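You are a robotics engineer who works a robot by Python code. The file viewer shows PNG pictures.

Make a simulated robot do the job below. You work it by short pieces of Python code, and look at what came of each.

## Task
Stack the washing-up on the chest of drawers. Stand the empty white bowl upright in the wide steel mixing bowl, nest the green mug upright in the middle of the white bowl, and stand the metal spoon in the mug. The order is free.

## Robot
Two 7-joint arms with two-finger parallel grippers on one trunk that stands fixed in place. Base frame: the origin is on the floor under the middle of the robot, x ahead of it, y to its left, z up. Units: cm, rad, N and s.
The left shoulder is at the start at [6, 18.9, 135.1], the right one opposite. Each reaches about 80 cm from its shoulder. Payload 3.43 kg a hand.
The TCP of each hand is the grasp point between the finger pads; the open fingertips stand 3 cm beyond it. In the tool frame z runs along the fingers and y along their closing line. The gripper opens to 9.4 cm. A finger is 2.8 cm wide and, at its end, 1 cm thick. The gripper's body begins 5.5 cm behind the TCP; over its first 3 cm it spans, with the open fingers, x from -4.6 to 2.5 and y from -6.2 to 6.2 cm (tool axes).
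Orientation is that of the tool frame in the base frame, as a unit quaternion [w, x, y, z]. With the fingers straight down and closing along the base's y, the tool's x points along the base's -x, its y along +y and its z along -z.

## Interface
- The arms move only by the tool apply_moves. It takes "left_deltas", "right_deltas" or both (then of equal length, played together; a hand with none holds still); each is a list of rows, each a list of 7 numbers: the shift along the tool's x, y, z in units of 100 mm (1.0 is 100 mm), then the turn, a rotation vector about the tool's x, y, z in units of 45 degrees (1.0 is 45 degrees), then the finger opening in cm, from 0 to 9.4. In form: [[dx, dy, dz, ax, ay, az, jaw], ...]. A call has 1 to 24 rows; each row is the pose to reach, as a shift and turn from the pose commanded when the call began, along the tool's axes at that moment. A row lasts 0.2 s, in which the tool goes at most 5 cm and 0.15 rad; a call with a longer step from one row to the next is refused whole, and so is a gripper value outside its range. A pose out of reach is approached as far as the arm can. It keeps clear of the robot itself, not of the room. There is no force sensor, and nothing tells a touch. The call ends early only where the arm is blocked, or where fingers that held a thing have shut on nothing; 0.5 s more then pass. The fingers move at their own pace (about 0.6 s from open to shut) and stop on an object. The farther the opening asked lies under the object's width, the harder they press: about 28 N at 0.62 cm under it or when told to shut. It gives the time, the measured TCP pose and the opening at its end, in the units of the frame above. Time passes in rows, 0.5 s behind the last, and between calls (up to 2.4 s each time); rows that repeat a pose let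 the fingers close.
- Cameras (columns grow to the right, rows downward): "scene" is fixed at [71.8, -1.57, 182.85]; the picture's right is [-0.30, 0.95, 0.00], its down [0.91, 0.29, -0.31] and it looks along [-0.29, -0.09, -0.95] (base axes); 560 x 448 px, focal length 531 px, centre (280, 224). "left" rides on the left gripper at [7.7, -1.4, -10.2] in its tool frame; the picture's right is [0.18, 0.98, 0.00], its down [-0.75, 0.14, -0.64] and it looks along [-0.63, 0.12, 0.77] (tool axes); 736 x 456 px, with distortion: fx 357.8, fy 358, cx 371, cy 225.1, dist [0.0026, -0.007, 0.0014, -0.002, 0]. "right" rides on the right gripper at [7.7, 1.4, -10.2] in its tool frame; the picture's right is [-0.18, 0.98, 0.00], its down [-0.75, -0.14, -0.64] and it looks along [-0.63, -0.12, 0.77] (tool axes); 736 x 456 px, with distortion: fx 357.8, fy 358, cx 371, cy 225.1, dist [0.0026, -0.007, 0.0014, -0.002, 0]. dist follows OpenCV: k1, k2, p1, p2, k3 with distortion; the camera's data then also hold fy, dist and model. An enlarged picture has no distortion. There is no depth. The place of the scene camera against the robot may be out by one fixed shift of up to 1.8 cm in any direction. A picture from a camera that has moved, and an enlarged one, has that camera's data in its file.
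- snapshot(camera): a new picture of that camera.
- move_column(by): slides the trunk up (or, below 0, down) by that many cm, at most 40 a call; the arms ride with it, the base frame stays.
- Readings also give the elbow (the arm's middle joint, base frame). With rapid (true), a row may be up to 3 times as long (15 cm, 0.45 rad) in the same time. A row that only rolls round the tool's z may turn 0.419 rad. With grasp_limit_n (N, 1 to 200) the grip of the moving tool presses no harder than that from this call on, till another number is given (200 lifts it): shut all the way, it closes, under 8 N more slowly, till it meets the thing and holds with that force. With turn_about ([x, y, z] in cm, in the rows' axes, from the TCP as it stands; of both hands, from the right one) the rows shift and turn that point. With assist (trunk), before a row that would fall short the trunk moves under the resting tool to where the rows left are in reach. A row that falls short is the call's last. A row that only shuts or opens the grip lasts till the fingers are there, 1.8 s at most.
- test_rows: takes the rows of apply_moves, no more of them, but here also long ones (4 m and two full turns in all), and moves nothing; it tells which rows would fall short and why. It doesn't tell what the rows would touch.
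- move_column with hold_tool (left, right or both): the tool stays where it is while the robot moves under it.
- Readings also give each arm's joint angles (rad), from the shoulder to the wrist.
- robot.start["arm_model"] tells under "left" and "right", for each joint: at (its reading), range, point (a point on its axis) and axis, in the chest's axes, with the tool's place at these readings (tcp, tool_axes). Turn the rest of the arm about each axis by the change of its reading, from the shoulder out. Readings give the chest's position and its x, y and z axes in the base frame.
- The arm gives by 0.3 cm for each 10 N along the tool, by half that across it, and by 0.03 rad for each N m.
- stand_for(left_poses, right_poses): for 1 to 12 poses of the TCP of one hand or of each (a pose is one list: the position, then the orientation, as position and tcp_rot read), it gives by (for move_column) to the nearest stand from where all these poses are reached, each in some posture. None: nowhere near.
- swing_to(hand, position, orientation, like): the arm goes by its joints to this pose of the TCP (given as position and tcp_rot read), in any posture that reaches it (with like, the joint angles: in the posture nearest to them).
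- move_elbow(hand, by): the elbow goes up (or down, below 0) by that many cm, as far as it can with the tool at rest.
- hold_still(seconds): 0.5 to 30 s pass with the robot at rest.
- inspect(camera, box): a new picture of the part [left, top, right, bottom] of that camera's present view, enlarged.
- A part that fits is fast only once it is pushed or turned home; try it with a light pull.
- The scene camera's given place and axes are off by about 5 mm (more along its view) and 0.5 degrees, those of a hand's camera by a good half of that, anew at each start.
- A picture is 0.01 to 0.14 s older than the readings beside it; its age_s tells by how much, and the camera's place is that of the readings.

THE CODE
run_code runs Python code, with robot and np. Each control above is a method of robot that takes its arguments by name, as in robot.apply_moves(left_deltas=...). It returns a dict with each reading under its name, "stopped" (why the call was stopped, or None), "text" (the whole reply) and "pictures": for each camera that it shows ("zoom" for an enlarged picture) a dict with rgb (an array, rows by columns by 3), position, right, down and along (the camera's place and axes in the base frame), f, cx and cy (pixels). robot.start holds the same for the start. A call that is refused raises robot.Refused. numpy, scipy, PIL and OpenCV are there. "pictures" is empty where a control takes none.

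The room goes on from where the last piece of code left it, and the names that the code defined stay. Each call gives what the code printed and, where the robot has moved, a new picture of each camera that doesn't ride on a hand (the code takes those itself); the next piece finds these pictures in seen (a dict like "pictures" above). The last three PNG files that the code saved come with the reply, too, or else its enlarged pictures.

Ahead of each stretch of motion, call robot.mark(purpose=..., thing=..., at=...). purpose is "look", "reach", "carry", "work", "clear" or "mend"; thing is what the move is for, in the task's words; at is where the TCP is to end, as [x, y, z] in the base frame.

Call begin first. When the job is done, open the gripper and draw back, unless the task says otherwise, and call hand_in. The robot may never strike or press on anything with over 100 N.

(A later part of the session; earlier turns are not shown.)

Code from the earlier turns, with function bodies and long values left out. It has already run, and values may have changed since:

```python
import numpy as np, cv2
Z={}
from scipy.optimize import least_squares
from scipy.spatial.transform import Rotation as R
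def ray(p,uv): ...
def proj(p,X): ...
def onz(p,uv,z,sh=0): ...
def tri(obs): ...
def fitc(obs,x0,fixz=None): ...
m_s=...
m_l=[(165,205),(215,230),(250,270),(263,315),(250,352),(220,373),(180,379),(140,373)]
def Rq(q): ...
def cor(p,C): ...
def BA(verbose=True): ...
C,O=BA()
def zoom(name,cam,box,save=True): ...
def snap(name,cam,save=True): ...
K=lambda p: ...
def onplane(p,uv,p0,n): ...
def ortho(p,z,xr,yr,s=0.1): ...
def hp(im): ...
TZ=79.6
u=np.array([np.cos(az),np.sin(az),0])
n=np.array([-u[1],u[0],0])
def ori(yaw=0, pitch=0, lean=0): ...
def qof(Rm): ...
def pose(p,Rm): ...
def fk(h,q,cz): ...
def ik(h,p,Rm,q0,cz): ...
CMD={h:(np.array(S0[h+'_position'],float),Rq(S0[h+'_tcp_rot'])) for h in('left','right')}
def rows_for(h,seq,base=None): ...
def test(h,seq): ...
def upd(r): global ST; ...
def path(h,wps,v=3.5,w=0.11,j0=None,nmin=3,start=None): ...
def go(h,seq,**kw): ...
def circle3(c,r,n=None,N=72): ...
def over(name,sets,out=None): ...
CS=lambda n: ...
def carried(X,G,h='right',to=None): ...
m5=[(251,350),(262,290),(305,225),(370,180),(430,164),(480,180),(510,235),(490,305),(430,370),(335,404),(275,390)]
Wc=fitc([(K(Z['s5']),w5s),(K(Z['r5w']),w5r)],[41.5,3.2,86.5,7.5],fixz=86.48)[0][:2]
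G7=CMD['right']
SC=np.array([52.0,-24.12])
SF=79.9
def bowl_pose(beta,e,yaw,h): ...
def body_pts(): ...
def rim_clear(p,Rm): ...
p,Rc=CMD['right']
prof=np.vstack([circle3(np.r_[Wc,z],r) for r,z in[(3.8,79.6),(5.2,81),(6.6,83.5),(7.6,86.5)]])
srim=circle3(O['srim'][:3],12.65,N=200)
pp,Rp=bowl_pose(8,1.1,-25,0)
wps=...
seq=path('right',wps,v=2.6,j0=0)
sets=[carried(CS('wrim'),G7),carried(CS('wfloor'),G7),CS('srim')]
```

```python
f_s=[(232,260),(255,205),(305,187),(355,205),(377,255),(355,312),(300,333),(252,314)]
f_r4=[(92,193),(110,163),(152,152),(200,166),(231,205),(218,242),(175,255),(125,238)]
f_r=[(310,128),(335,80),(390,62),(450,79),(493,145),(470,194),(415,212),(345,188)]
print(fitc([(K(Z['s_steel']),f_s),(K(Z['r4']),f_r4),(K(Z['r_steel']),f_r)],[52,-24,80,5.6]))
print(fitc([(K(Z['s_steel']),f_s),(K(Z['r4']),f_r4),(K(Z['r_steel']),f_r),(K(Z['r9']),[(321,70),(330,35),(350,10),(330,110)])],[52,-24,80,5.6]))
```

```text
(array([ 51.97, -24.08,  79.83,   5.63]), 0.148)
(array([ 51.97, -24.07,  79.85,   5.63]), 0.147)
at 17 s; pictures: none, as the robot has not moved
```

```python
seq=path('right',[(pp+[0,0,-0.1],Rp,0)],v=1.2,j0=0)
go('right',seq)
sets=[carried(CS('wrim'),G7),carried(CS('wfloor'),G7),CS('srim')]
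snap('r10','right',False);over('r10',sets);zoom('s10','scene',[95,160,280,335],False);over('s10',sets)
print(pp,(Rp.inv()*CMD['right'][1]).as_rotvec())
```

```text
time: 18.3
left_position: [38.05, 16.12, 107.36]
left_tcp_rot: [-0.001, 0.0, 1.0, 0.0]
left_finger_gap: 9.41
left_joint angles: [-0.087, 0.349, 0.262, 2.093, 0.0, 0.438, 0.086]
left_elbow: [23.66, 17.2, 151.03]
right_position: [50.01, -28.72, 87.31]
right_tcp_rot: [0.026, 0.212, 0.97, 0.117]
right_finger_gap: 1.47
right_joint angles: [0.328, 0.988, 0.607, 1.091, 0.529, 0.483, -0.37]
right_elbow: [33.4, -28.28, 129.85]
right joints allow a turn about the tool's z of: [3.491, -2.793]
trunk travel left (down, up): [-82.3, 16.7]
chest position: [0.22, -0.08, 125.16]
chest axes: [[1.0, 0.0, -0.0022], [0.0, 1.0, 0.0007], [0.0022, -0.0007, 1.0]]
[ 49.9316888  -28.7211418   86.96623483] [-0.00157296  0.00021022 -0.00395045]
at 18 s; pictures: scene, r10.png, s10.png
```

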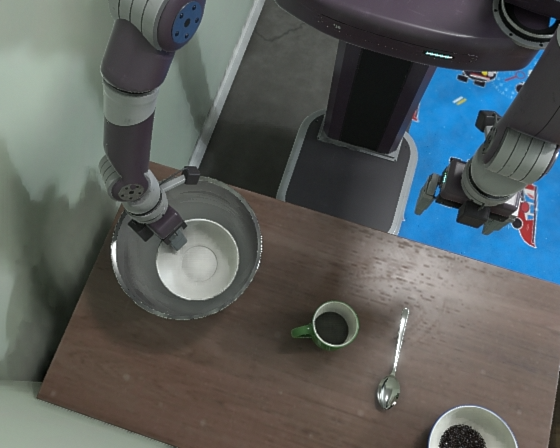

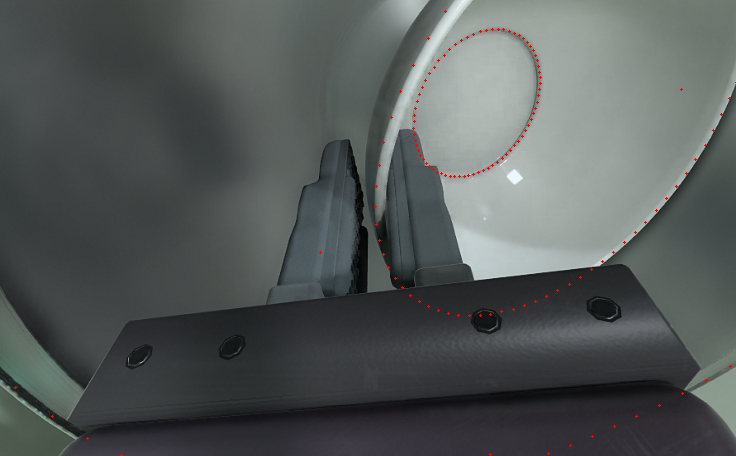

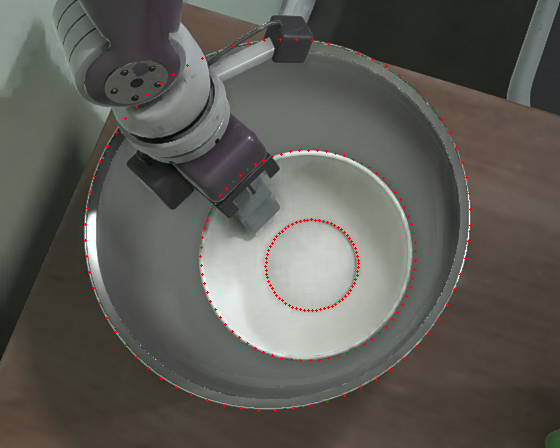

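```python
robot.mark(purpose='clear',thing='empty white bowl',at=(pp-9*Rp.apply([0,0,1])).tolist())
upd(robot.apply_moves(right_deltas=[[0,0,-0.01*k,0,0,0,j] for k,j in((1,1.8),(2,2.4),(2,3.0),(2,3.7),(2,4.5))]))
Wn=SC+R.from_euler('z',-25,degrees=True).apply([0,1.1,0])[:2]
sets=[circle3(np.r_[Wn,86.75],7.52),circle3(np.r_[Wn,81.05],3.42),CS('srim')]
snap('r11','right',False);over('r11',sets);zoom('s11','scene',[95,160,280,335],False);over('s11',sets)
```

```text
time: 19.4
left_position: [38.04, 16.13, 107.35]
left_tcp_rot: [-0.001, 0.0, 1.0, 0.0]
left_finger_gap: 9.41
left_joint angles: [-0.087, 0.351, 0.262, 2.093, 0.0, 0.438, 0.086]
left_elbow: [23.66, 17.2, 151.03]
right_position: [49.84, -28.73, 87.22]
right_tcp_rot: [0.025, 0.212, 0.97, 0.114]
right_finger_gap: 4.47
right_joint angles: [0.326, 0.984, 0.606, 1.096, 0.522, 0.485, -0.363]
right_elbow: [33.4, -28.28, 129.85]
right joints allow a turn about the tool's z of: [3.491, -2.793]
trunk travel left (down, up): [-82.3, 16.7]
chest position: [0.18, -0.06, 125.16]
chest axes: [[1.0, 0.0, -0.0019], [0.0, 1.0, 0.0005], [0.0019, -0.0005, 1.0]]
at 19 s; pictures: scene, r11.png, s11.png
```

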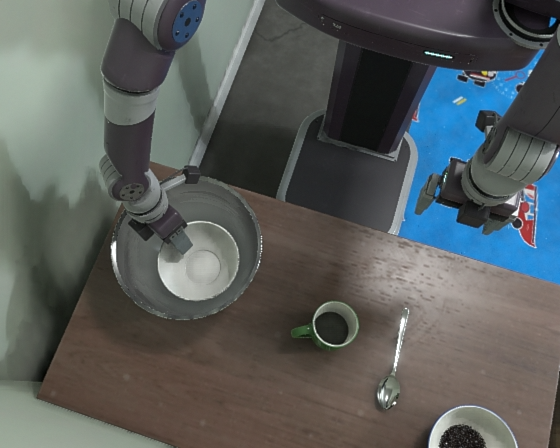

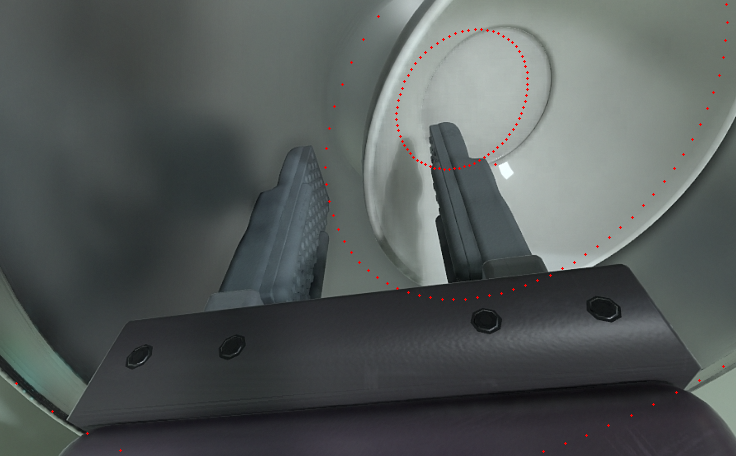

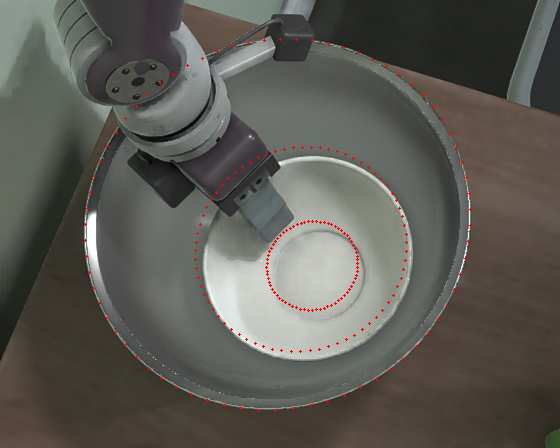

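```python
zoom('s12','scene',[145,210,255,310]);snap('r12','right');
```

```text
at 19 s; pictures: s12.png, r12.png
```

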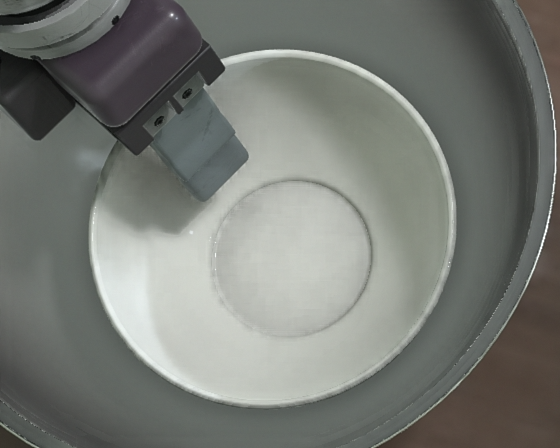

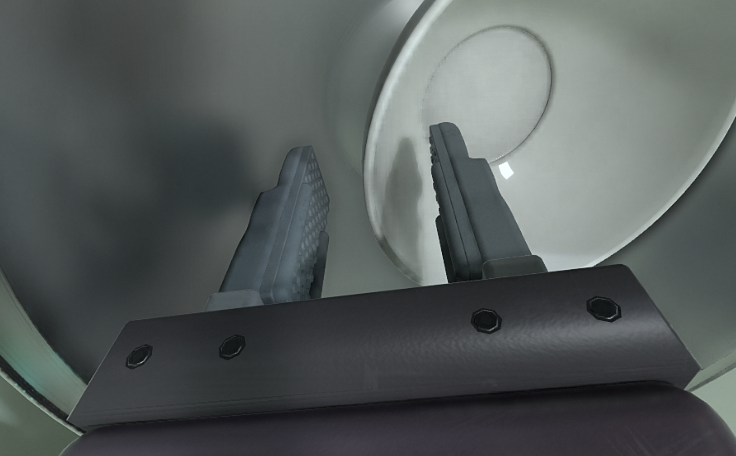

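```python
def fitbody(obs,x0):
    """obs: (pic, pts, radius, height above the foot); x: foot centre, tilt x, tilt y"""
    def res(x):
        n=np.array([x[3],x[4],1.]);n/=np.linalg.norm(n);out=[]
        for p,ps,r,h in obs:
            c=x[:3]+n*h
            for uv in ps: out.append(np.linalg.norm(onplane(K(p),uv,c,n)-c)-r)
        return out
    s=least_squares(res,list(x0)+[0,0]);print('foot',s.x[:3].round(2),'tilt deg',np.degrees(s.x[3:]).round(1),'res',np.std(s.fun).round(3));return s.x
a_s=[(89,235),(98,180),(230,56),(285,49),(360,68),(425,122),(456,215),(440,295),(385,367),(275,408),(190,392),(120,335)]
b_s=[(213,265),(235,205),(295,180),(345,197),(373,255),(352,310),(293,337),(240,318)]
a_r=[(364,175),(372,225),(395,263),(600,263),(660,217),(710,160),(734,120),(371,125)]
b_r=[(440,65),(470,36),(505,25),(540,42),(552,80),(542,118),(515,150)]
fitbody([(Z['s12'],a_s,7.5,6.88),(Z['s12'],b_s,3.42,1.17)],[52,-23,80])
xb=fitbody([(Z['s12'],a_s,7.5,6.88),(Z['s12'],b_s,3.42,1.17),(Z['r12'],a_r,7.56,6.88),(Z['r12'],b_r,3.44,1.17)],[52,-23,80])
print(xb[:2]-SC,np.linalg.norm(xb[:2]-SC))
```

```text
foot [ 53.03 -22.3   79.92] tilt deg [-0.2 -0.7] res 0.037
foot [ 53.05 -22.21  80.3 ] tilt deg [0.4 0.1] res 0.083
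[1.04965934 1.90501709] 2.1750574342417357
at 19 s; pictures: none, as the robot has not moved
```

```python
p,Rc=CMD['right'];zc=Rc.apply([0,0,1])
MC=np.array([56.83,4.42]);Rm_=ori(-25,10)
pm=np.r_[MC,88.0]-R.from_euler('z',-25,degrees=True).apply([0.15,0,0])
wps=[(p-4.5*zc+[0.1,0.3,0],Rc,4.5),([49.8,-27.5,98],ori(-25,1,11),4.8),([53.5,-12,100],ori(-25,6,5),8),(pm+[-0.2,-1,8.5],Rm_,9.4),(pm+[0,0,6.0],Rm_,9.4)]
seq=path('right',wps,v=3.6)
print(len(seq),test('right',seq))
robot.mark(purpose='reach',thing='green mug',at=pm.tolist())
go('right',seq)
mr=circle3(np.r_[MC,89.33],3.99)
snap('r13','right',False);over('r13',[mr,circle3(np.r_[MC,80.3],3.95)]);zoom('r13z','right',[210,40,540,280]);zoom('s13','scene',[145,210,255,310]);
```

```text
15 every row is in reach
time: 23.6
left_position: [38.06, 16.13, 107.41]
left_tcp_rot: [-0.001, 0.0, 1.0, 0.0]
left_finger_gap: 9.41
left_joint angles: [-0.087, 0.351, 0.262, 2.093, 0.0, 0.438, 0.086]
left_elbow: [23.66, 17.2, 151.03]
right_position: [57.31, 4.45, 94.02]
right_tcp_rot: [0.087, 0.216, 0.972, -0.018]
right_finger_gap: 9.16
right_joint angles: [-0.476, 1.197, 0.264, 0.813, -0.199, 0.766, 1.049]
right_elbow: [33.71, -4.65, 129.34]
right joints allow a turn about the tool's z of: [1.92, -4.014]
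trunk travel left (down, up): [-82.3, 16.7]
chest position: [0.18, 0.09, 125.08]
chest axes: [[1.0, 0.0, -0.002], [0.0, 1.0, -0.0006], [0.002, 0.0006, 1.0]]
at 24 s; pictures: scene, r13.png, r13z.png, s13.png
```

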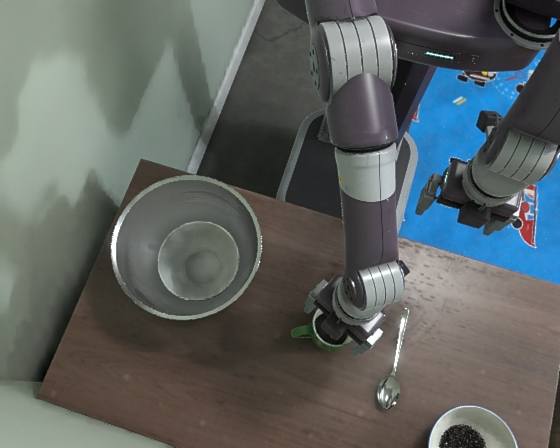

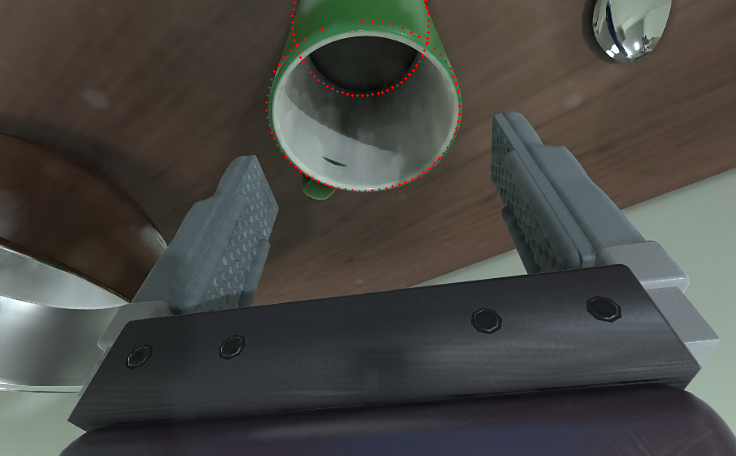

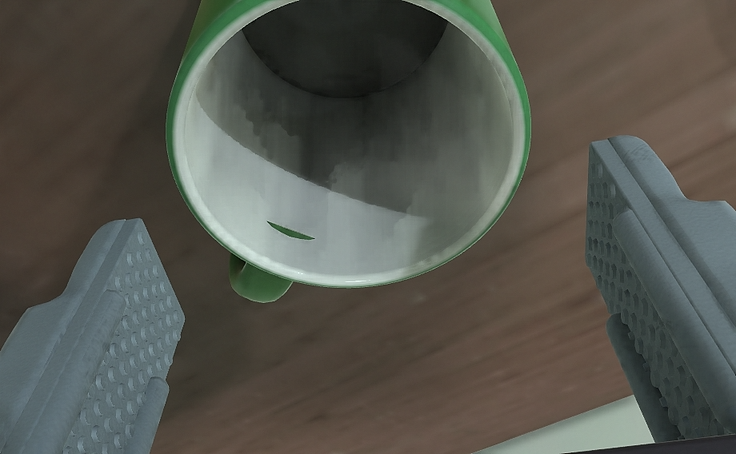

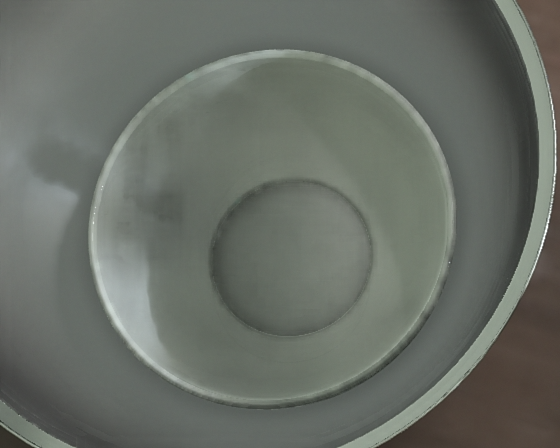

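```python
m13=[(166,135),(178,187),(215,239),(300,283),(350,288),(420,274),(480,237),(520,181),(531,125)]
c,e=fitc([(K(Z['r13z']),m13)],[57,4,89,4],fixz=89.2);print(c,e)
print(fitc([(K(Z['r13z']),m13),(K(Z['r5m']),m5),(K(Z['s_mug2']),m_s),(K(Z['l_mug']),m_l)],[57,4,89,4]))
assert np.linalg.norm(c[:2]-MC)<0.5
MC=c[:2].copy()
pm=np.r_[MC,88.0]-R.from_euler('z',-25,degrees=True).apply([0.15,0,0])
seq=path('right',[(pm+[0,0,4.6],Rm_,9.4),(pm,Rm_,9.4)],v=1.6,j0=9.4)
robot.mark(purpose='reach',thing='green mug',at=pm.tolist())
go('right',seq);print(pm)
mr=circle3(np.r_[MC,89.25],3.99)
snap('r14','right',False);over('r14',[mr]);snap('l14','left');
```

```text
[57.    4.4  89.03  4.05] 0.009
(array([56.82,  4.46, 89.38,  3.98]), 0.108)
time: 25.2
left_position: [38.05, 16.14, 107.41]
left_tcp_rot: [-0.001, 0.0, 1.0, 0.0]
left_finger_gap: 9.41
left_joint angles: [-0.087, 0.349, 0.262, 2.093, 0.0, 0.438, 0.086]
left_elbow: [23.66, 17.2, 151.03]
right_position: [56.75, 4.52, 88.13]
right_tcp_rot: [0.086, 0.216, 0.972, -0.02]
right_finger_gap: 9.16
right_joint angles: [-0.482, 1.36, 0.25, 0.717, -0.211, 0.719, 1.072]
right_elbow: [33.71, -4.49, 124.74]
right joints allow a turn about the tool's z of: [1.92, -4.014]
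trunk travel left (down, up): [-82.3, 16.7]
chest position: [0.19, 0.1, 125.08]
chest axes: [[1.0, 0.0, -0.0021], [0.0, 1.0, -0.0007], [0.0021, 0.0007, 1.0]]
[56.86405383  4.46339274 88.        ]
at 25 s; pictures: scene, r14.png, l14.png
```

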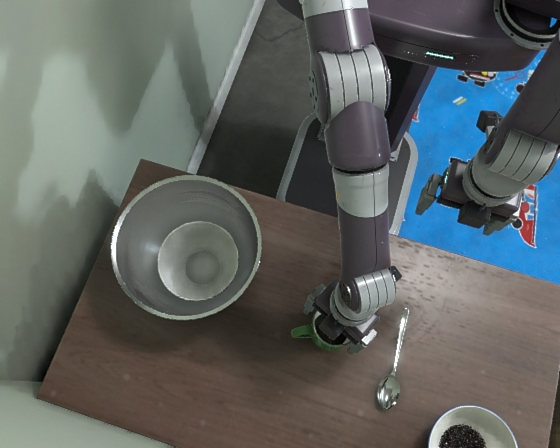

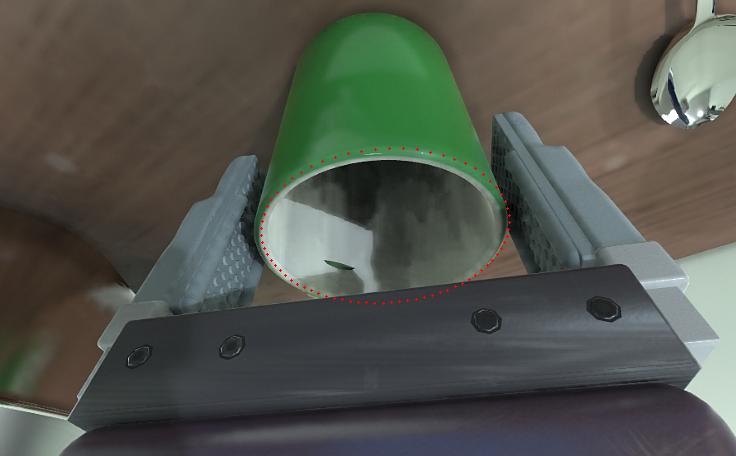

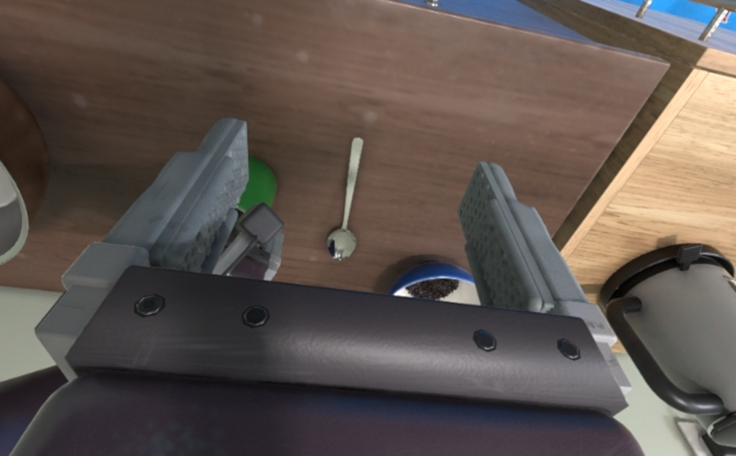

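```python
upd(robot.apply_moves(right_deltas=[[0,0,0,0,0,0,0]]*2))
G15=CMD['right']
snap('r15','right');zoom('r15z','right',[220,0,560,310]);
```

```text
time: 26.0
left_position: [38.06, 16.13, 107.41]
left_tcp_rot: [-0.001, 0.0, 1.0, 0.0]
left_finger_gap: 9.41
left_joint angles: [-0.087, 0.349, 0.262, 2.093, 0.0, 0.438, 0.086]
left_elbow: [23.66, 17.2, 151.03]
right_position: [56.73, 4.57, 88.14]
right_tcp_rot: [0.083, 0.214, 0.973, -0.021]
right_finger_gap: 8.11
right_joint angles: [-0.483, 1.363, 0.244, 0.712, -0.211, 0.728, 1.072]
right_elbow: [33.66, -4.35, 124.14]
right joints allow a turn about the tool's z of: [1.92, -4.014]
trunk travel left (down, up): [-82.3, 16.7]
chest position: [0.19, 0.1, 125.08]
chest axes: [[1.0, 0.0, -0.0021], [0.0, 1.0, -0.0007], [0.0021, 0.0007, 1.0]]
at 26 s; pictures: scene, r15.png, r15z.png
```

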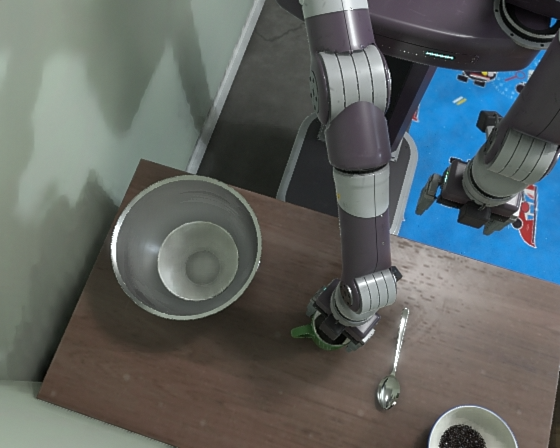

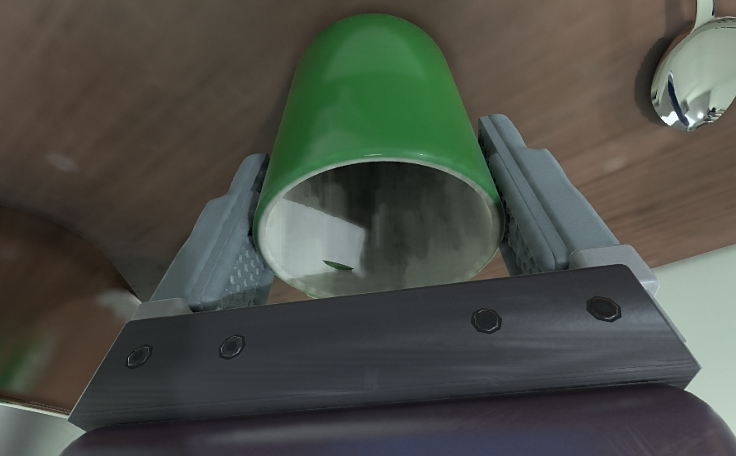

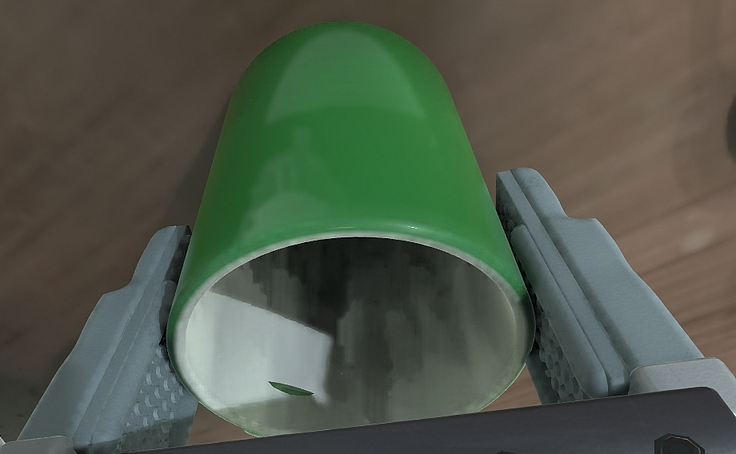

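```python
m15=[(167,340),(177,375),(200,404),(240,429),(490,406),(515,378),(533,340)]
print(fitc([(K(Z['r15z']),m15)],[57,4,89,4],fixz=89.2))
MC=fitc([(K(Z['r15z']),m15)],[57,4,89,4],fixz=89.2)[0][:2]
mc=np.array([56.82,4.44,0])
for uv,off in [((143,213),-.6),((125,245),-.6),((113,275),-.6),((140,401),.3),((175,409),.6),((215,400),.6),((252,368),.6)]:
    X=onplane(K(Z['r5m']),uv,mc+n*off,n); print(uv,round((X-mc)@u,2),round(X[2]-TZ,2))
WB=np.array([53.03,-22.27]);WF=81.3
def mug_pose(o,h,dyaw):
    D=R.from_euler('z',dyaw,degrees=True)
    Ft=np.r_[WB,WF+h]-D.apply(u)*o
    return Ft+D.apply(G15[0]-np.r_[MC,TZ]),D*G15[1]
pq,Rq_=mug_pose(0.5,0.5,-15)
p,Rc=CMD['right'];Dz=lambda a:R.from_euler('z',a,degrees=True)*Rc
wps=[(p+[-0.1,-0.2,5],Rc,0),(p+[-1,-3,12.5],Dz(-2),0),([54.6,-8,104],Dz(-7),0),(pq+[0.3,2.5,13],Dz(-14),0),(pq+[0,0,8.5],Rq_,0),(pq+[0,0,3],Rq_,0)]
seq=path('right',wps,v=3.0,j0=0)
mp=np.vstack([circle3(np.r_[MC,TZ],4),np.r_[MC,TZ]+np.array([u*r+[0,0,z] for r,z in[(5.2,2.1),(6.4,3.2),(7.6,5)]])])
cl=[round(float(np.linalg.norm(carried(mp,G15,to=s[:2])[:,None]-srim[None],axis=2).min()),1) for s in seq]
t=test('right',seq);print(len(seq),t,cl)
assert min(cl)>2 and t.startswith('every')
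robot.mark(purpose='carry',thing='green mug',at=pq.tolist())
go('right',seq);print(pq,(Rq_.inv()*CMD['right'][1]).as_rotvec())
def mugsets(): return [carried(circle3(np.r_[MC,89.2],4.05),G15),circle3(np.r_[WB,87.0],7.52),circle3(np.r_[WB,WF],3.42),CS('srim')]
snap('r16','right',False);over('r16',mugsets());zoom('s16','scene',[145,210,255,310],False);over('s16',mugsets())
```

```text
(array([57.17,  4.27, 89.81,  4.11]), 0.024)
(143, 213) 3.56 1.05
(125, 245) 4.68 1.76
(113, 275) 5.58 2.57
(140, 401) 7.2 7.0
(175, 409) 6.46 7.88
(215, 400) 5.31 8.57
(252, 368) 3.88 8.46
18 every row is in reach [12.6, 11.6, 10.6, 9.7, 9.1, 8.2, 6.0, 4.1, 3.3, 3.3, 3.2, 3.1, 4.2, 5.4, 6.4, 7.0, 7.1, 7.3]
time: 30.6
left_position: [38.01, 15.95, 107.37]
left_tcp_rot: [-0.001, 0.0, 1.0, 0.0]
left_finger_gap: 9.41
left_joint angles: [-0.087, 0.349, 0.262, 2.093, 0.0, 0.438, 0.086]
left_elbow: [23.66, 17.2, 151.03]
right_position: [52.11, -21.56, 93.15]
right_tcp_rot: [0.082, 0.342, 0.936, -0.032]
right_finger_gap: 8.11
right_joint angles: [0.007, 0.794, 0.59, 1.271, -0.318, 0.368, 0.986]
right_elbow: [33.61, -18.94, 135.84]
right joints allow a turn about the tool's z of: [2.094, -4.014]
trunk travel left (down, up): [-82.3, 16.7]
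chest position: [0.31, -0.02, 125.13]
chest axes: [[1.0, 0.0, -0.0022], [0.0, 1.0, 0.0002], [0.0022, -0.0002, 1.0]]
[ 52.57134866 -21.37888459  90.34      ] [-0.00051723 -0.00476444  0.00590211]
at 31 s; pictures: scene, r16.png, s16.png
```

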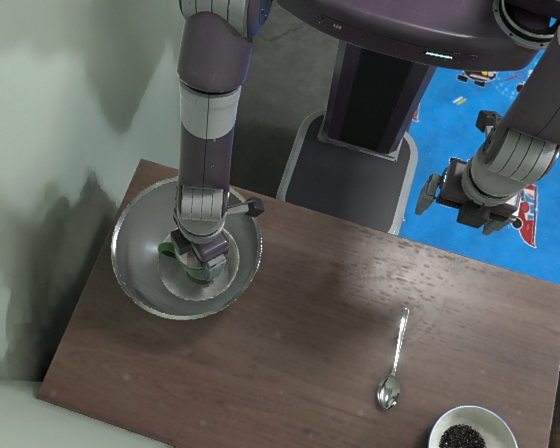

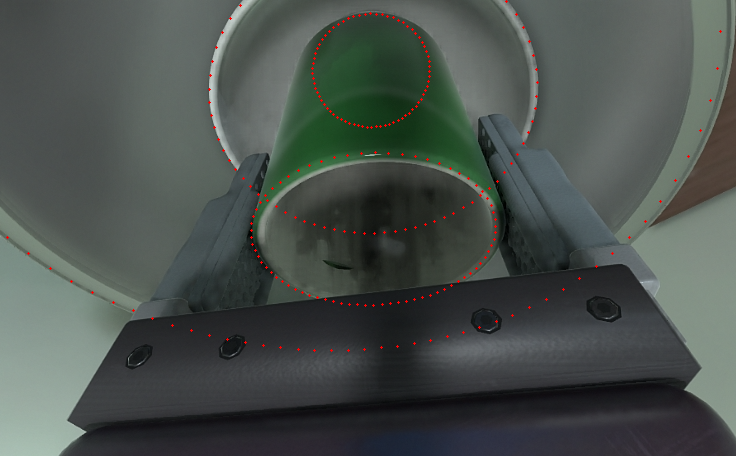

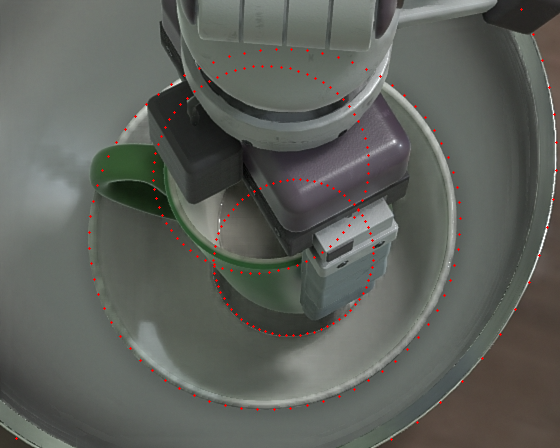

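```python
MC=np.array([56.87,4.43])
def fitxy(obs,z,r,x0):
    s=least_squares(lambda x:[np.linalg.norm(onz(K(p),uv,z)[:2]-x)-r for p,ps in obs for uv in ps],x0);return s.x.round(2),np.std(s.fun).round(3)
print('pred',carried(np.r_[MC,89.3],G15),carried(np.r_[MC,TZ],G15))
print('seen',fitxy([(Z['s16'],[(163,165),(178,218),(215,254),(265,270),(300,268)])],94.3,4.0,[52,-22]))
print('white',fitxy([(Z['s13'],a_s)],87.0,7.5,WB),fitxy([(Z['r16'],[(209,95),(215,45),(241,3),(216,135),(234,168),(506,3),(530,45),(538,95),(530,138)])],87.0,7.56,WB))
print('handle tip',onz(K(Z['s16']),(90,180),90.5))
pq,Rq_=mug_pose(0.5,0.6,-15);print(pq)
seq=path('right',[(pq+[0,0,1.8],Rq_,0),(pq,Rq_,0)],v=0.9,j0=0)
robot.mark(purpose='carry',thing='green mug',at=pq.tolist())
go('right',seq);print(pq,(Rq_.inv()*CMD['right'][1]).as_rotvec())
snap('r17','right',False);over('r17',mugsets());zoom('s17','scene',[145,210,255,310],False);over('s17',mugsets())
```

```text
pred [ 52.20262242 -21.7297974   94.31077127] [ 52.24770588 -21.7484264   84.61089392]
seen (array([ 52.29, -21.57]), np.float64(0.077))
white (array([ 53.03, -22.34]), np.float64(0.024)) (array([ 53.09, -22.3 ]), np.float64(0.062))
handle tip [ 54.18302376 -29.04358406  90.5       ]
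[ 52.81971536 -21.61107843  90.44      ]
time: 32.1
left_position: [38.01, 15.95, 107.37]
left_tcp_rot: [-0.001, 0.0, 1.0, 0.0]
left_finger_gap: 9.41
left_joint angles: [-0.087, 0.349, 0.262, 2.093, 0.0, 0.436, 0.087]
left_elbow: [23.66, 17.2, 151.03]
right_position: [52.97, -21.45, 90.28]
right_tcp_rot: [0.08, 0.339, 0.937, -0.031]
right_finger_gap: 8.11
right_joint angles: [0.005, 0.894, 0.579, 1.196, -0.323, 0.358, 0.983]
right_elbow: [34.21, -19.04, 133.25]
right joints allow a turn about the tool's z of: [2.094, -4.014]
trunk travel left (down, up): [-82.3, 16.7]
chest position: [0.32, -0.02, 125.13]
chest axes: [[1.0, 0.0, -0.0023], [0.0, 1.0, 0.0002], [0.0023, -0.0002, 1.0]]
[ 52.81971536 -21.61107843  90.44      ] [-0.00157472 -0.0003715  -0.00036225]
at 32 s; pictures: scene, r17.png, s17.png
```

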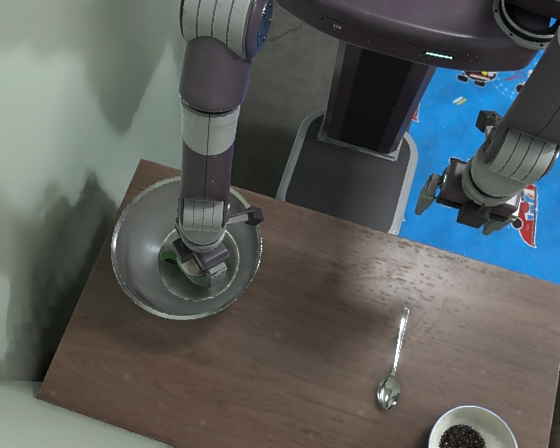

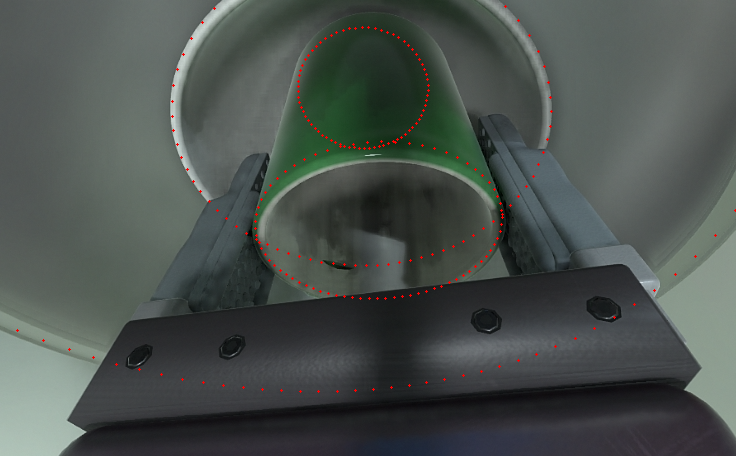

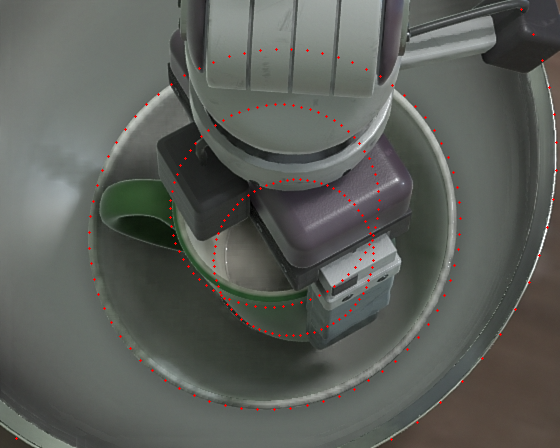

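```python
p,Rc=CMD['right'];tg=p+[0,-0.3,-0.45]
robot.mark(purpose='carry',thing='green mug',at=tg.tolist())
go('right',[(p+[0,-0.2,-0.2],Rc,0),(tg,Rc,0)]);print(tg,(Rc.inv()*CMD['right'][1]).as_rotvec())
snap('r18','right',False);over('r18',mugsets());zoom('s18','scene',[145,210,255,310],False);over('s18',mugsets())
```

```text
time: 32.9
left_position: [38.01, 15.96, 107.37]
left_tcp_rot: [-0.001, 0.0, 1.0, 0.0]
left_finger_gap: 9.41
left_joint angles: [-0.087, 0.349, 0.262, 2.093, 0.0, 0.438, 0.086]
left_elbow: [23.66, 17.2, 151.03]
right_position: [52.81, -21.72, 90.02]
right_tcp_rot: [0.079, 0.337, 0.938, -0.031]
right_finger_gap: 8.11
right_joint angles: [0.012, 0.902, 0.579, 1.19, -0.323, 0.353, 0.977]
right_elbow: [34.42, -19.26, 132.83]
right joints allow a turn about the tool's z of: [2.094, -4.014]
trunk travel left (down, up): [-82.3, 16.7]
chest position: [0.31, -0.01, 125.13]
chest axes: [[1.0, 0.0, -0.0023], [0.0, 1.0, 0.0002], [0.0023, -0.0002, 1.0]]
[ 52.97 -21.75  89.83] [ 0.00029587  0.00190918 -0.00448606]
at 33 s; pictures: scene, r18.png, s18.png
```

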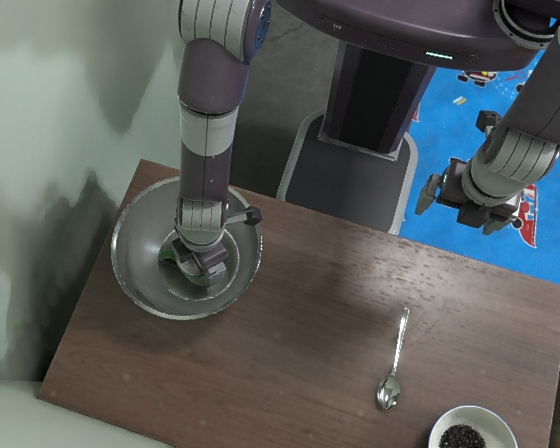

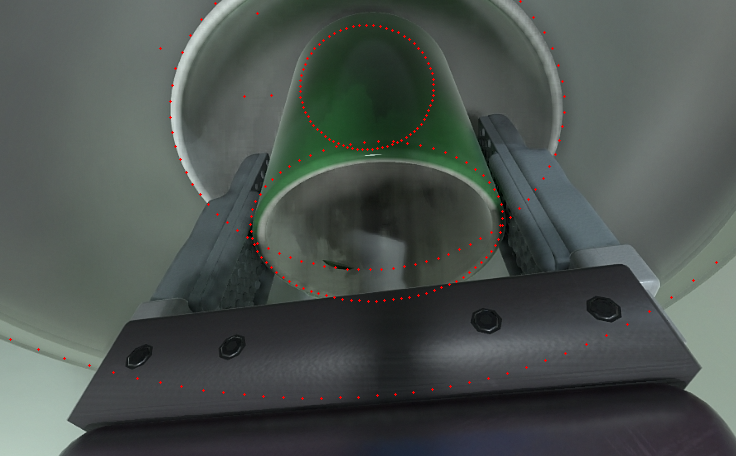

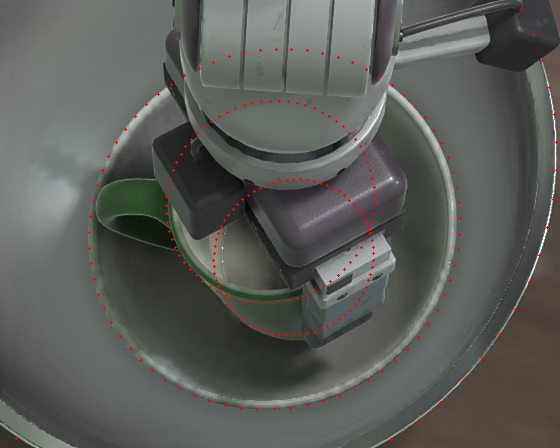

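```python
robot.mark(purpose='clear',thing='green mug',at=[36,-34,106])
upd(robot.apply_moves(right_deltas=[[0,0,0,0,0,0,8.6],[0,0,0,0,0,0,9.4]]))
snap('r19','right',False);over('r19',mugsets());zoom('s19','scene',[145,210,255,310],False);over('s19',mugsets())
```

```text
time: 33.9
left_position: [38.0, 15.97, 107.36]
left_tcp_rot: [-0.001, 0.0, 1.0, 0.0]
left_finger_gap: 9.41
left_joint angles: [-0.087, 0.351, 0.262, 2.093, 0.0, 0.438, 0.086]
left_elbow: [23.66, 17.2, 151.03]
right_position: [52.78, -21.72, 90.06]
right_tcp_rot: [0.079, 0.338, 0.937, -0.031]
right_finger_gap: 9.37
right_joint angles: [0.012, 0.904, 0.578, 1.19, -0.319, 0.354, 0.974]
right_elbow: [34.42, -19.26, 132.83]
right joints allow a turn about the tool's z of: [2.094, -4.014]
trunk travel left (down, up): [-82.3, 16.7]
chest position: [0.28, -0.0, 125.13]
chest axes: [[1.0, 0.0, -0.002], [0.0, 1.0, 0.0001], [0.002, -0.0001, 1.0]]
at 34 s; pictures: scene, r19.png, s19.png
```

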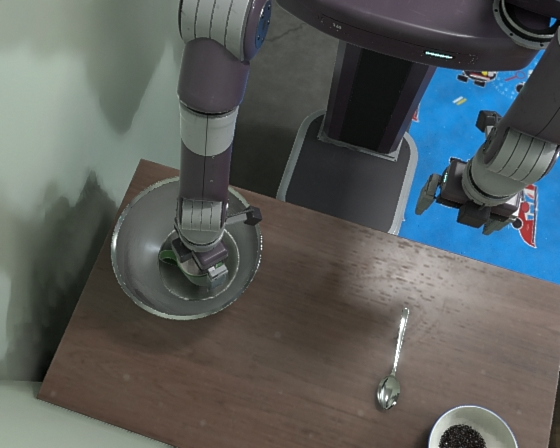

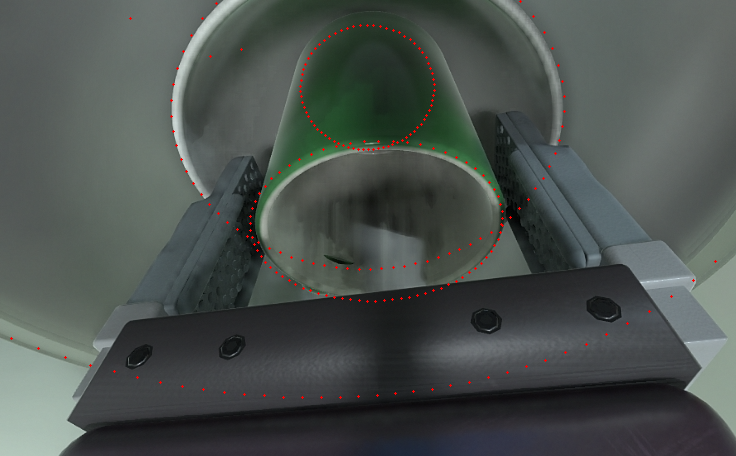

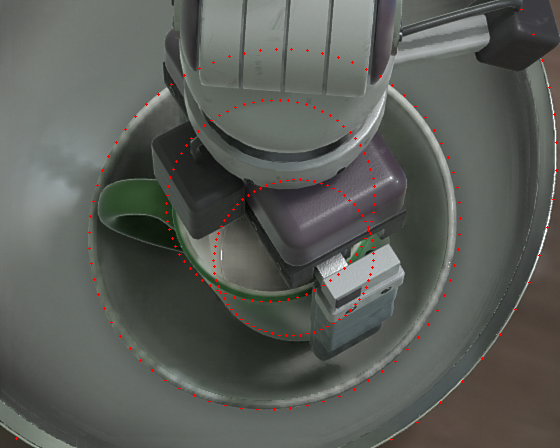

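```python
p,Rc=CMD['right']
park=np.array([35,-30,112.])
seq=path('right',[(p+[-0.3,0.25,6.5],Rc,9.4),([48,-23.5,105],ori(-25,9),9.4),(park,ori(10,4),9.4)],v=3.6,w=0.13)
t=test('right',seq);print(len(seq),t);assert t.startswith('every')
robot.mark(purpose='clear',thing='green mug',at=park.tolist())
go('right',seq)
snap('r20','right');zoom('s20','scene',[145,210,255,310])
uv=proj(K(Z['r20']),[53,-22,87])[0];zoom('r20z','right',[int(uv[0]-100),int(uv[1]-80),int(uv[0]+100),int(uv[1]+80)])
sd=np.array([1,0.0227,0]);sd/=np.linalg.norm(sd);sn=np.array([-sd[1],sd[0],0]);s0=np.array([48.39,17.09,80])
for nm,uv in [('r5w',(706,172)),('r5w',(693,210)),('r5w',(686,260)),('r5w',(682,330)),('r5w',(681,400)),('r5w',(680,450)),('r5m',(591,30)),('r5m',(589,90)),('r5m',(586,135)),('r5m',(580,158))]:
    print(onplane(K(Z[nm]),uv,s0,sn).round(2))
for a,b in [((519,56),(549,58)),((511,120),(538,122)),((503,180),(526,182)),((497,240),(514,242)),((491,300),(504,302)),((444,372),(528,372))]:
    A,B=onz(K(Z['l_mug']),a,81),onz(K(Z['l_mug']),b,81);print(((A+B)/2).round(2),round(abs(A[1]-B[1]),2))
```

```text
12 every row is in reach
time: 36.7
left_position: [38.01, 15.93, 107.37]
left_tcp_rot: [-0.001, 0.0, 1.0, 0.0]
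left_finger_gap: 9.41
left_joint angles: [-0.086, 0.354, 0.26, 2.087, 0.002, 0.44, 0.086]
left_elbow: [23.34, 17.32, 151.08]
right_position: [35.09, -30.18, 111.92]
right_tcp_rot: [0.037, -0.086, 0.996, 0.007]
right_finger_gap: 9.37
right_joint angles: [0.401, 0.007, 0.555, 1.965, 0.091, 0.553, -0.649]
right_elbow: [16.93, -23.36, 152.62]
right joints allow a turn about the tool's z of: [3.665, -2.269]
trunk travel left (down, up): [-82.3, 16.7]
chest position: [0.1, -0.14, 125.14]
chest axes: [[1.0, 0.0, -0.0011], [0.0, 1.0, 0.0004], [0.0011, -0.0004, 1.0]]
[48.09 17.08 80.63]
[49.29 17.11 80.32]
[50.84 17.15 80.33]
[53.08 17.2  80.62]
[55.42 17.25 81.07]
[57.18 17.29 81.39]
[55.97 17.26 81.18]
[58.11 17.31 81.53]
[59.82 17.35 81.73]
[60.85 17.37 81.63]
[48.62 17.13 81.  ] 1.18
[51.33 17.18 81.  ] 1.1
[54.06 17.19 81.  ] 0.97
[56.98 17.25 81.  ] 0.75
[60.12 17.36 81.  ] 0.6
[64.17 17.4  81.  ] 3.93
at 37 s; pictures: scene, r20.png, s20.png, r20z.png
```

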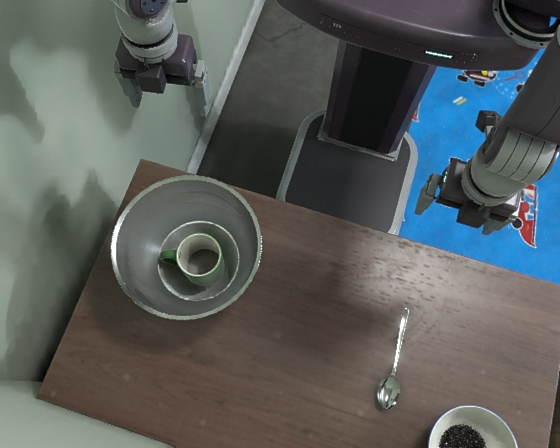

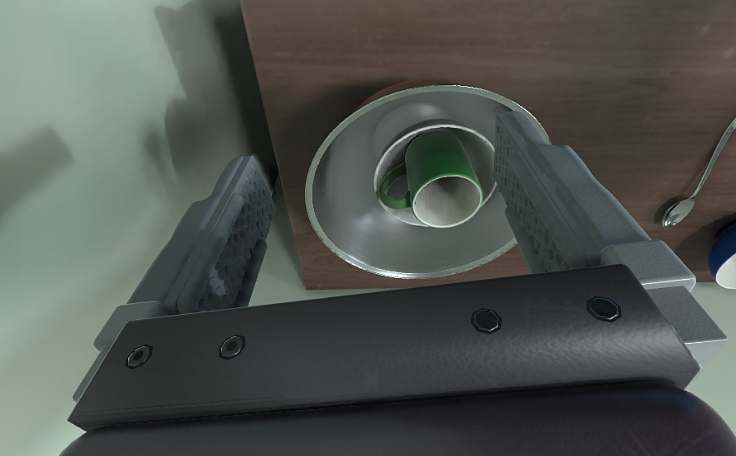

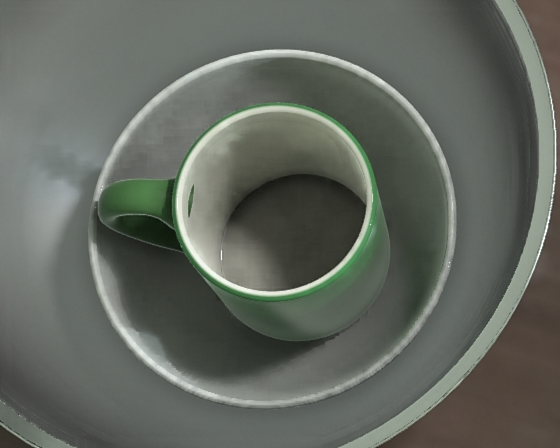

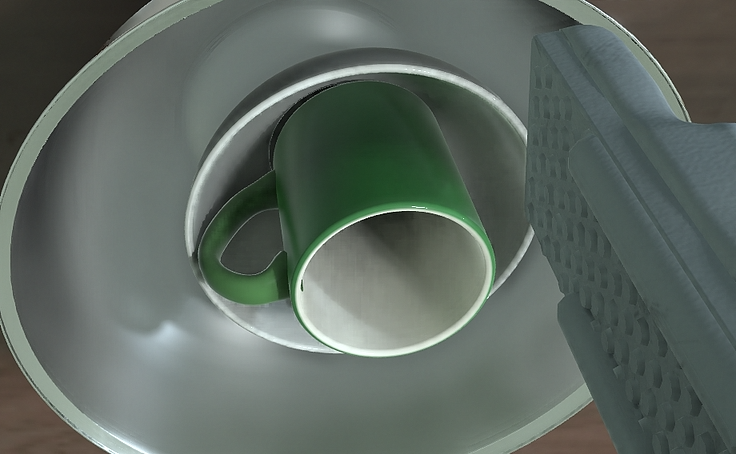

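```python
m20s=[(172,205),(190,145),(230,111),(275,101),(330,115),(365,155),(376,200),(360,252),(320,290),(268,301),(215,284),(183,250)]
m20r=[(291,295),(305,250),(345,217),(410,203),(465,222),(495,268),(480,315),(440,345),(380,358),(320,341)]
xm=fitbody([(Z['s20'],m20s,4.0,9.67),(Z['s20'],[(224,232),(245,197),(280,177),(310,174),(345,186),(365,205)],3.42,0.9),(Z['r20z'],m20r,4.0,9.67)],[53,-22,81.3])
def spoon_y(x): return 17.09+0.0227*(x-48.39)
Rs=ori(1.3,20)
corner=np.array([52.7,spoon_y(52.7),79.9]);ps=corner-Rs.apply([1.35,0,3.0]);print(ps)
seq=path('left',[(ps+[-2.2,0,9],ori(1.3,18),4.6),(ps+[-0.3,0,3.5],Rs,3.6)],v=3.4)
t=test('left',seq);print(len(seq),t);assert t.startswith('every')
robot.mark(purpose='reach',thing='metal spoon',at=ps.tolist())
go('left',seq)
SP=np.array([[48.39,17.09,80.27],[50.8,17.15,80.1],[53.1,17.2,80.4],[55.4,17.25,80.85],[57.2,17.29,81.2],[60.91,17.38,81.38],[67.37,17.52,81.0]])
snap('l21','left',False);over('l21',[SP]);zoom('l21z','left',[250,0,490,280]);zoom('r21','right',[600,60,736,240]);
```

```text
foot [ 52.9  -21.84  81.35] tilt deg [-0.4  0.4] res 0.065
[52.94246218 17.19333924 83.18080506]
10 every row is in reach
time: 39.7
left_position: [52.74, 17.22, 86.56]
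left_tcp_rot: [0.173, -0.01, 0.985, 0.002]
left_finger_gap: 3.51
left_joint angles: [-0.044, 0.778, 1.011, 0.962, -0.494, 0.047, 0.553]
left_elbow: [32.01, 17.75, 129.68]
right_position: [35.13, -30.15, 111.94]
right_tcp_rot: [0.037, -0.085, 0.996, 0.007]
right_finger_gap: 9.37
right_joint angles: [0.4, 0.007, 0.555, 1.967, 0.086, 0.555, -0.642]
right_elbow: [16.93, -23.36, 152.62]
left joints allow a turn about the tool's z of: [5.934, -2.793]
trunk travel left (down, up): [-82.3, 16.7]
chest position: [0.31, -0.09, 125.09]
chest axes: [[1.0, 0.0, -0.0017], [0.0, 1.0, 0.0003], [0.0017, -0.0003, 1.0]]
at 40 s; pictures: scene, l21.png, l21z.png, r21.png
```

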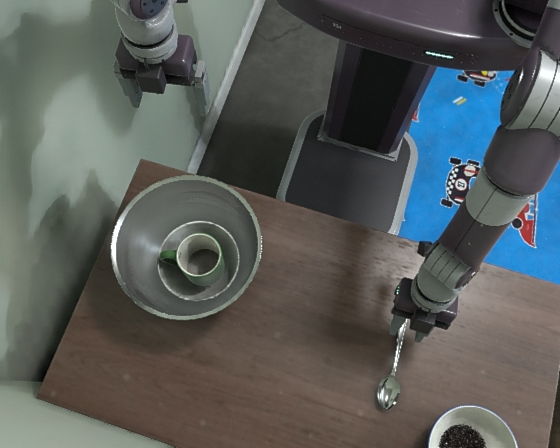

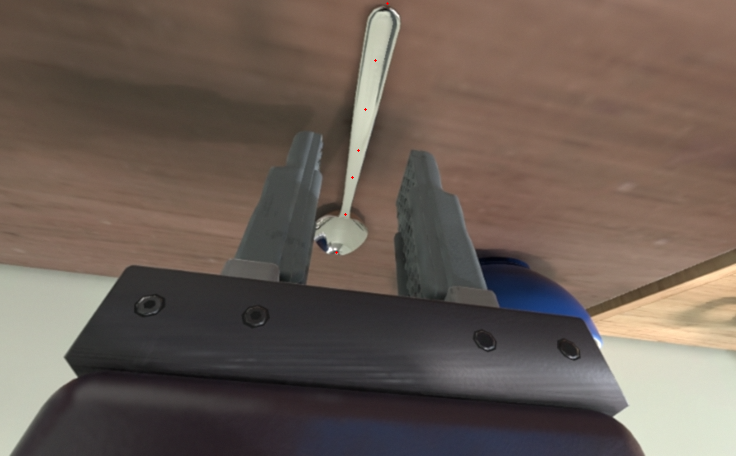

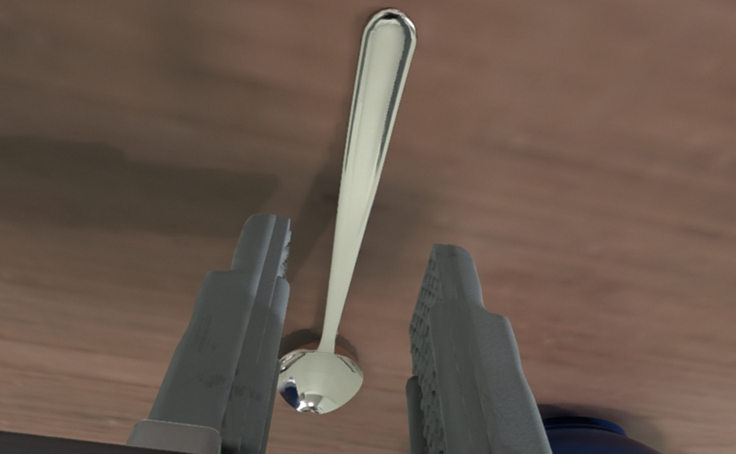

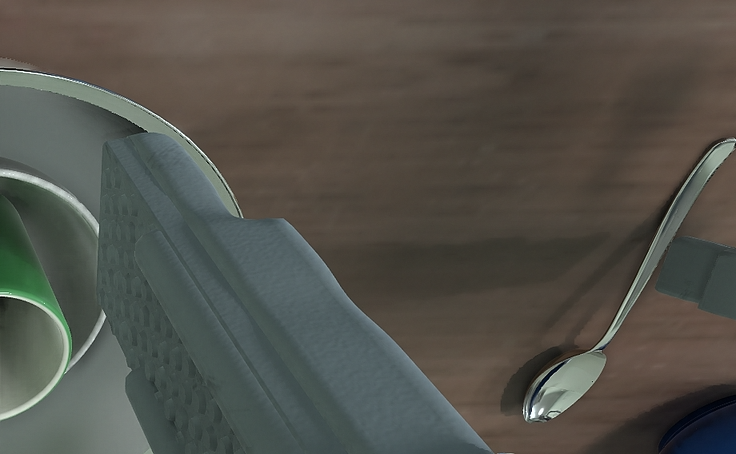

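```python
for uv in [(733,141),(712,163),(690,192),(668,228),(646,268),(625,308),(609,336),(597,350),(527,421)]:
    print(onplane(K(Z['r21']),uv,s0,sn).round(2))
p,Rc=CMD['left']
for sx in(1.35,-1.35):
    for y in(-1.75,-2.7): 
        X=p+Rc.apply([sx,y,3]);print(X.round(2),proj(K(Z['r21']),X).round(0))
print('htip',tri([(K(Z['l21z']),(392,12)),(K(Z['r5w']),(706,173)),(K(Z['l1w']),(549,233))]))
for z in np.arange(79.0,80.5,0.15):
    a,b=[hp(ortho(k,z,(48,54),(19.5,30))) for k in(Z['l21'],Z['l9'])]
    print(round(z,2),(a*b).mean().round(2),end=' | ')
Gs=(ps,Rs);tip0=np.array([67.37,17.52,81.0]);MF=np.array([52.9,-21.84,82.25])
def spoon_pose(psi,th,r,h,G=None,tip=None):
    G=G or Gs;tip=tip0 if tip is None else tip
    D=R.from_euler('z',psi,degrees=True)*R.from_euler('y',th,degrees=True)*R.from_euler('z',-1.3,degrees=True)
    T=MF+R.from_euler('z',psi,degrees=True).apply([r,0,h])
    return T+D.apply(G[0]-tip),D*G[1]
for psi in(90,105,120):
    a=spoon_pose(psi,60,0,13);b=spoon_pose(psi,60,2.3,0.2)
    print(psi,a[0].round(1),b[0].round(1),test('left',[(ps,Rs,3.5),(ps+[0,0,6],Rs,3.5),([52,15,99],ori(8,5),3.5),([52,0,108],ori(55,-20),3.5),(*a,3.5),(*b,3.5)]))
```

```text
[48.38 17.09 80.4 ]
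[49.68 17.12 80.19]
[51.35 17.16 80.18]
[53.38 17.2  80.41]
[55.69 17.26 80.81]
[58.09 17.31 81.28]
[59.91 17.35 81.55]
[61.01 17.38 81.49]
[67.68 17.53 80.65]
[52.53 15.47 83.28] [[686. 245.]]
[52.55 14.52 83.28] [[667. 245.]]
[55.07 15.52 84.2 ] [[667. 296.]]
[55.09 14.57 84.2 ] [[648. 297.]]
htip (array([48.14, 16.98, 80.81]), [0.11, 0.08, 0.03])
79.0 0.06 | 79.15 0.08 | 79.3 0.13 | 79.45 0.21 | 79.6 0.41 | 79.75 0.61 | 79.9 0.66 | 80.05 0.69 | 80.2 0.71 | 80.35 0.73 | 90 [ 52.9 -27.2 108.8] [ 52.9 -24.9  96. ] left hand would fall short: row 4, 5 (row 4: joint 6 at its end (1 is at the shoulder); short by 4.2 cm and 0.227 rad; another posture of the arm reaches the last pose; with assist the robot looks for a place from which the rows are in reach)
105 [ 54.3 -27.  108.8] [ 53.7 -24.8  96. ] left hand would fall short: row 4, 5 (row 4: joint 6 at its end (1 is at the shoulder); short by 4.2 cm and 0.227 rad; another posture of the arm reaches the last pose; with assist the robot looks for a place from which the rows are in reach)
120 [ 55.6 -26.5 108.8] [ 54.4 -24.5  96. ] left hand would fall short: row 4, 5 (row 4: joint 6 at its end (1 is at the shoulder); short by 4.2 cm and 0.227 rad; another posture of the arm reaches the last pose; with assist the robot looks for a place from which the rows are in reach)
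at 40 s; pictures: scene
```

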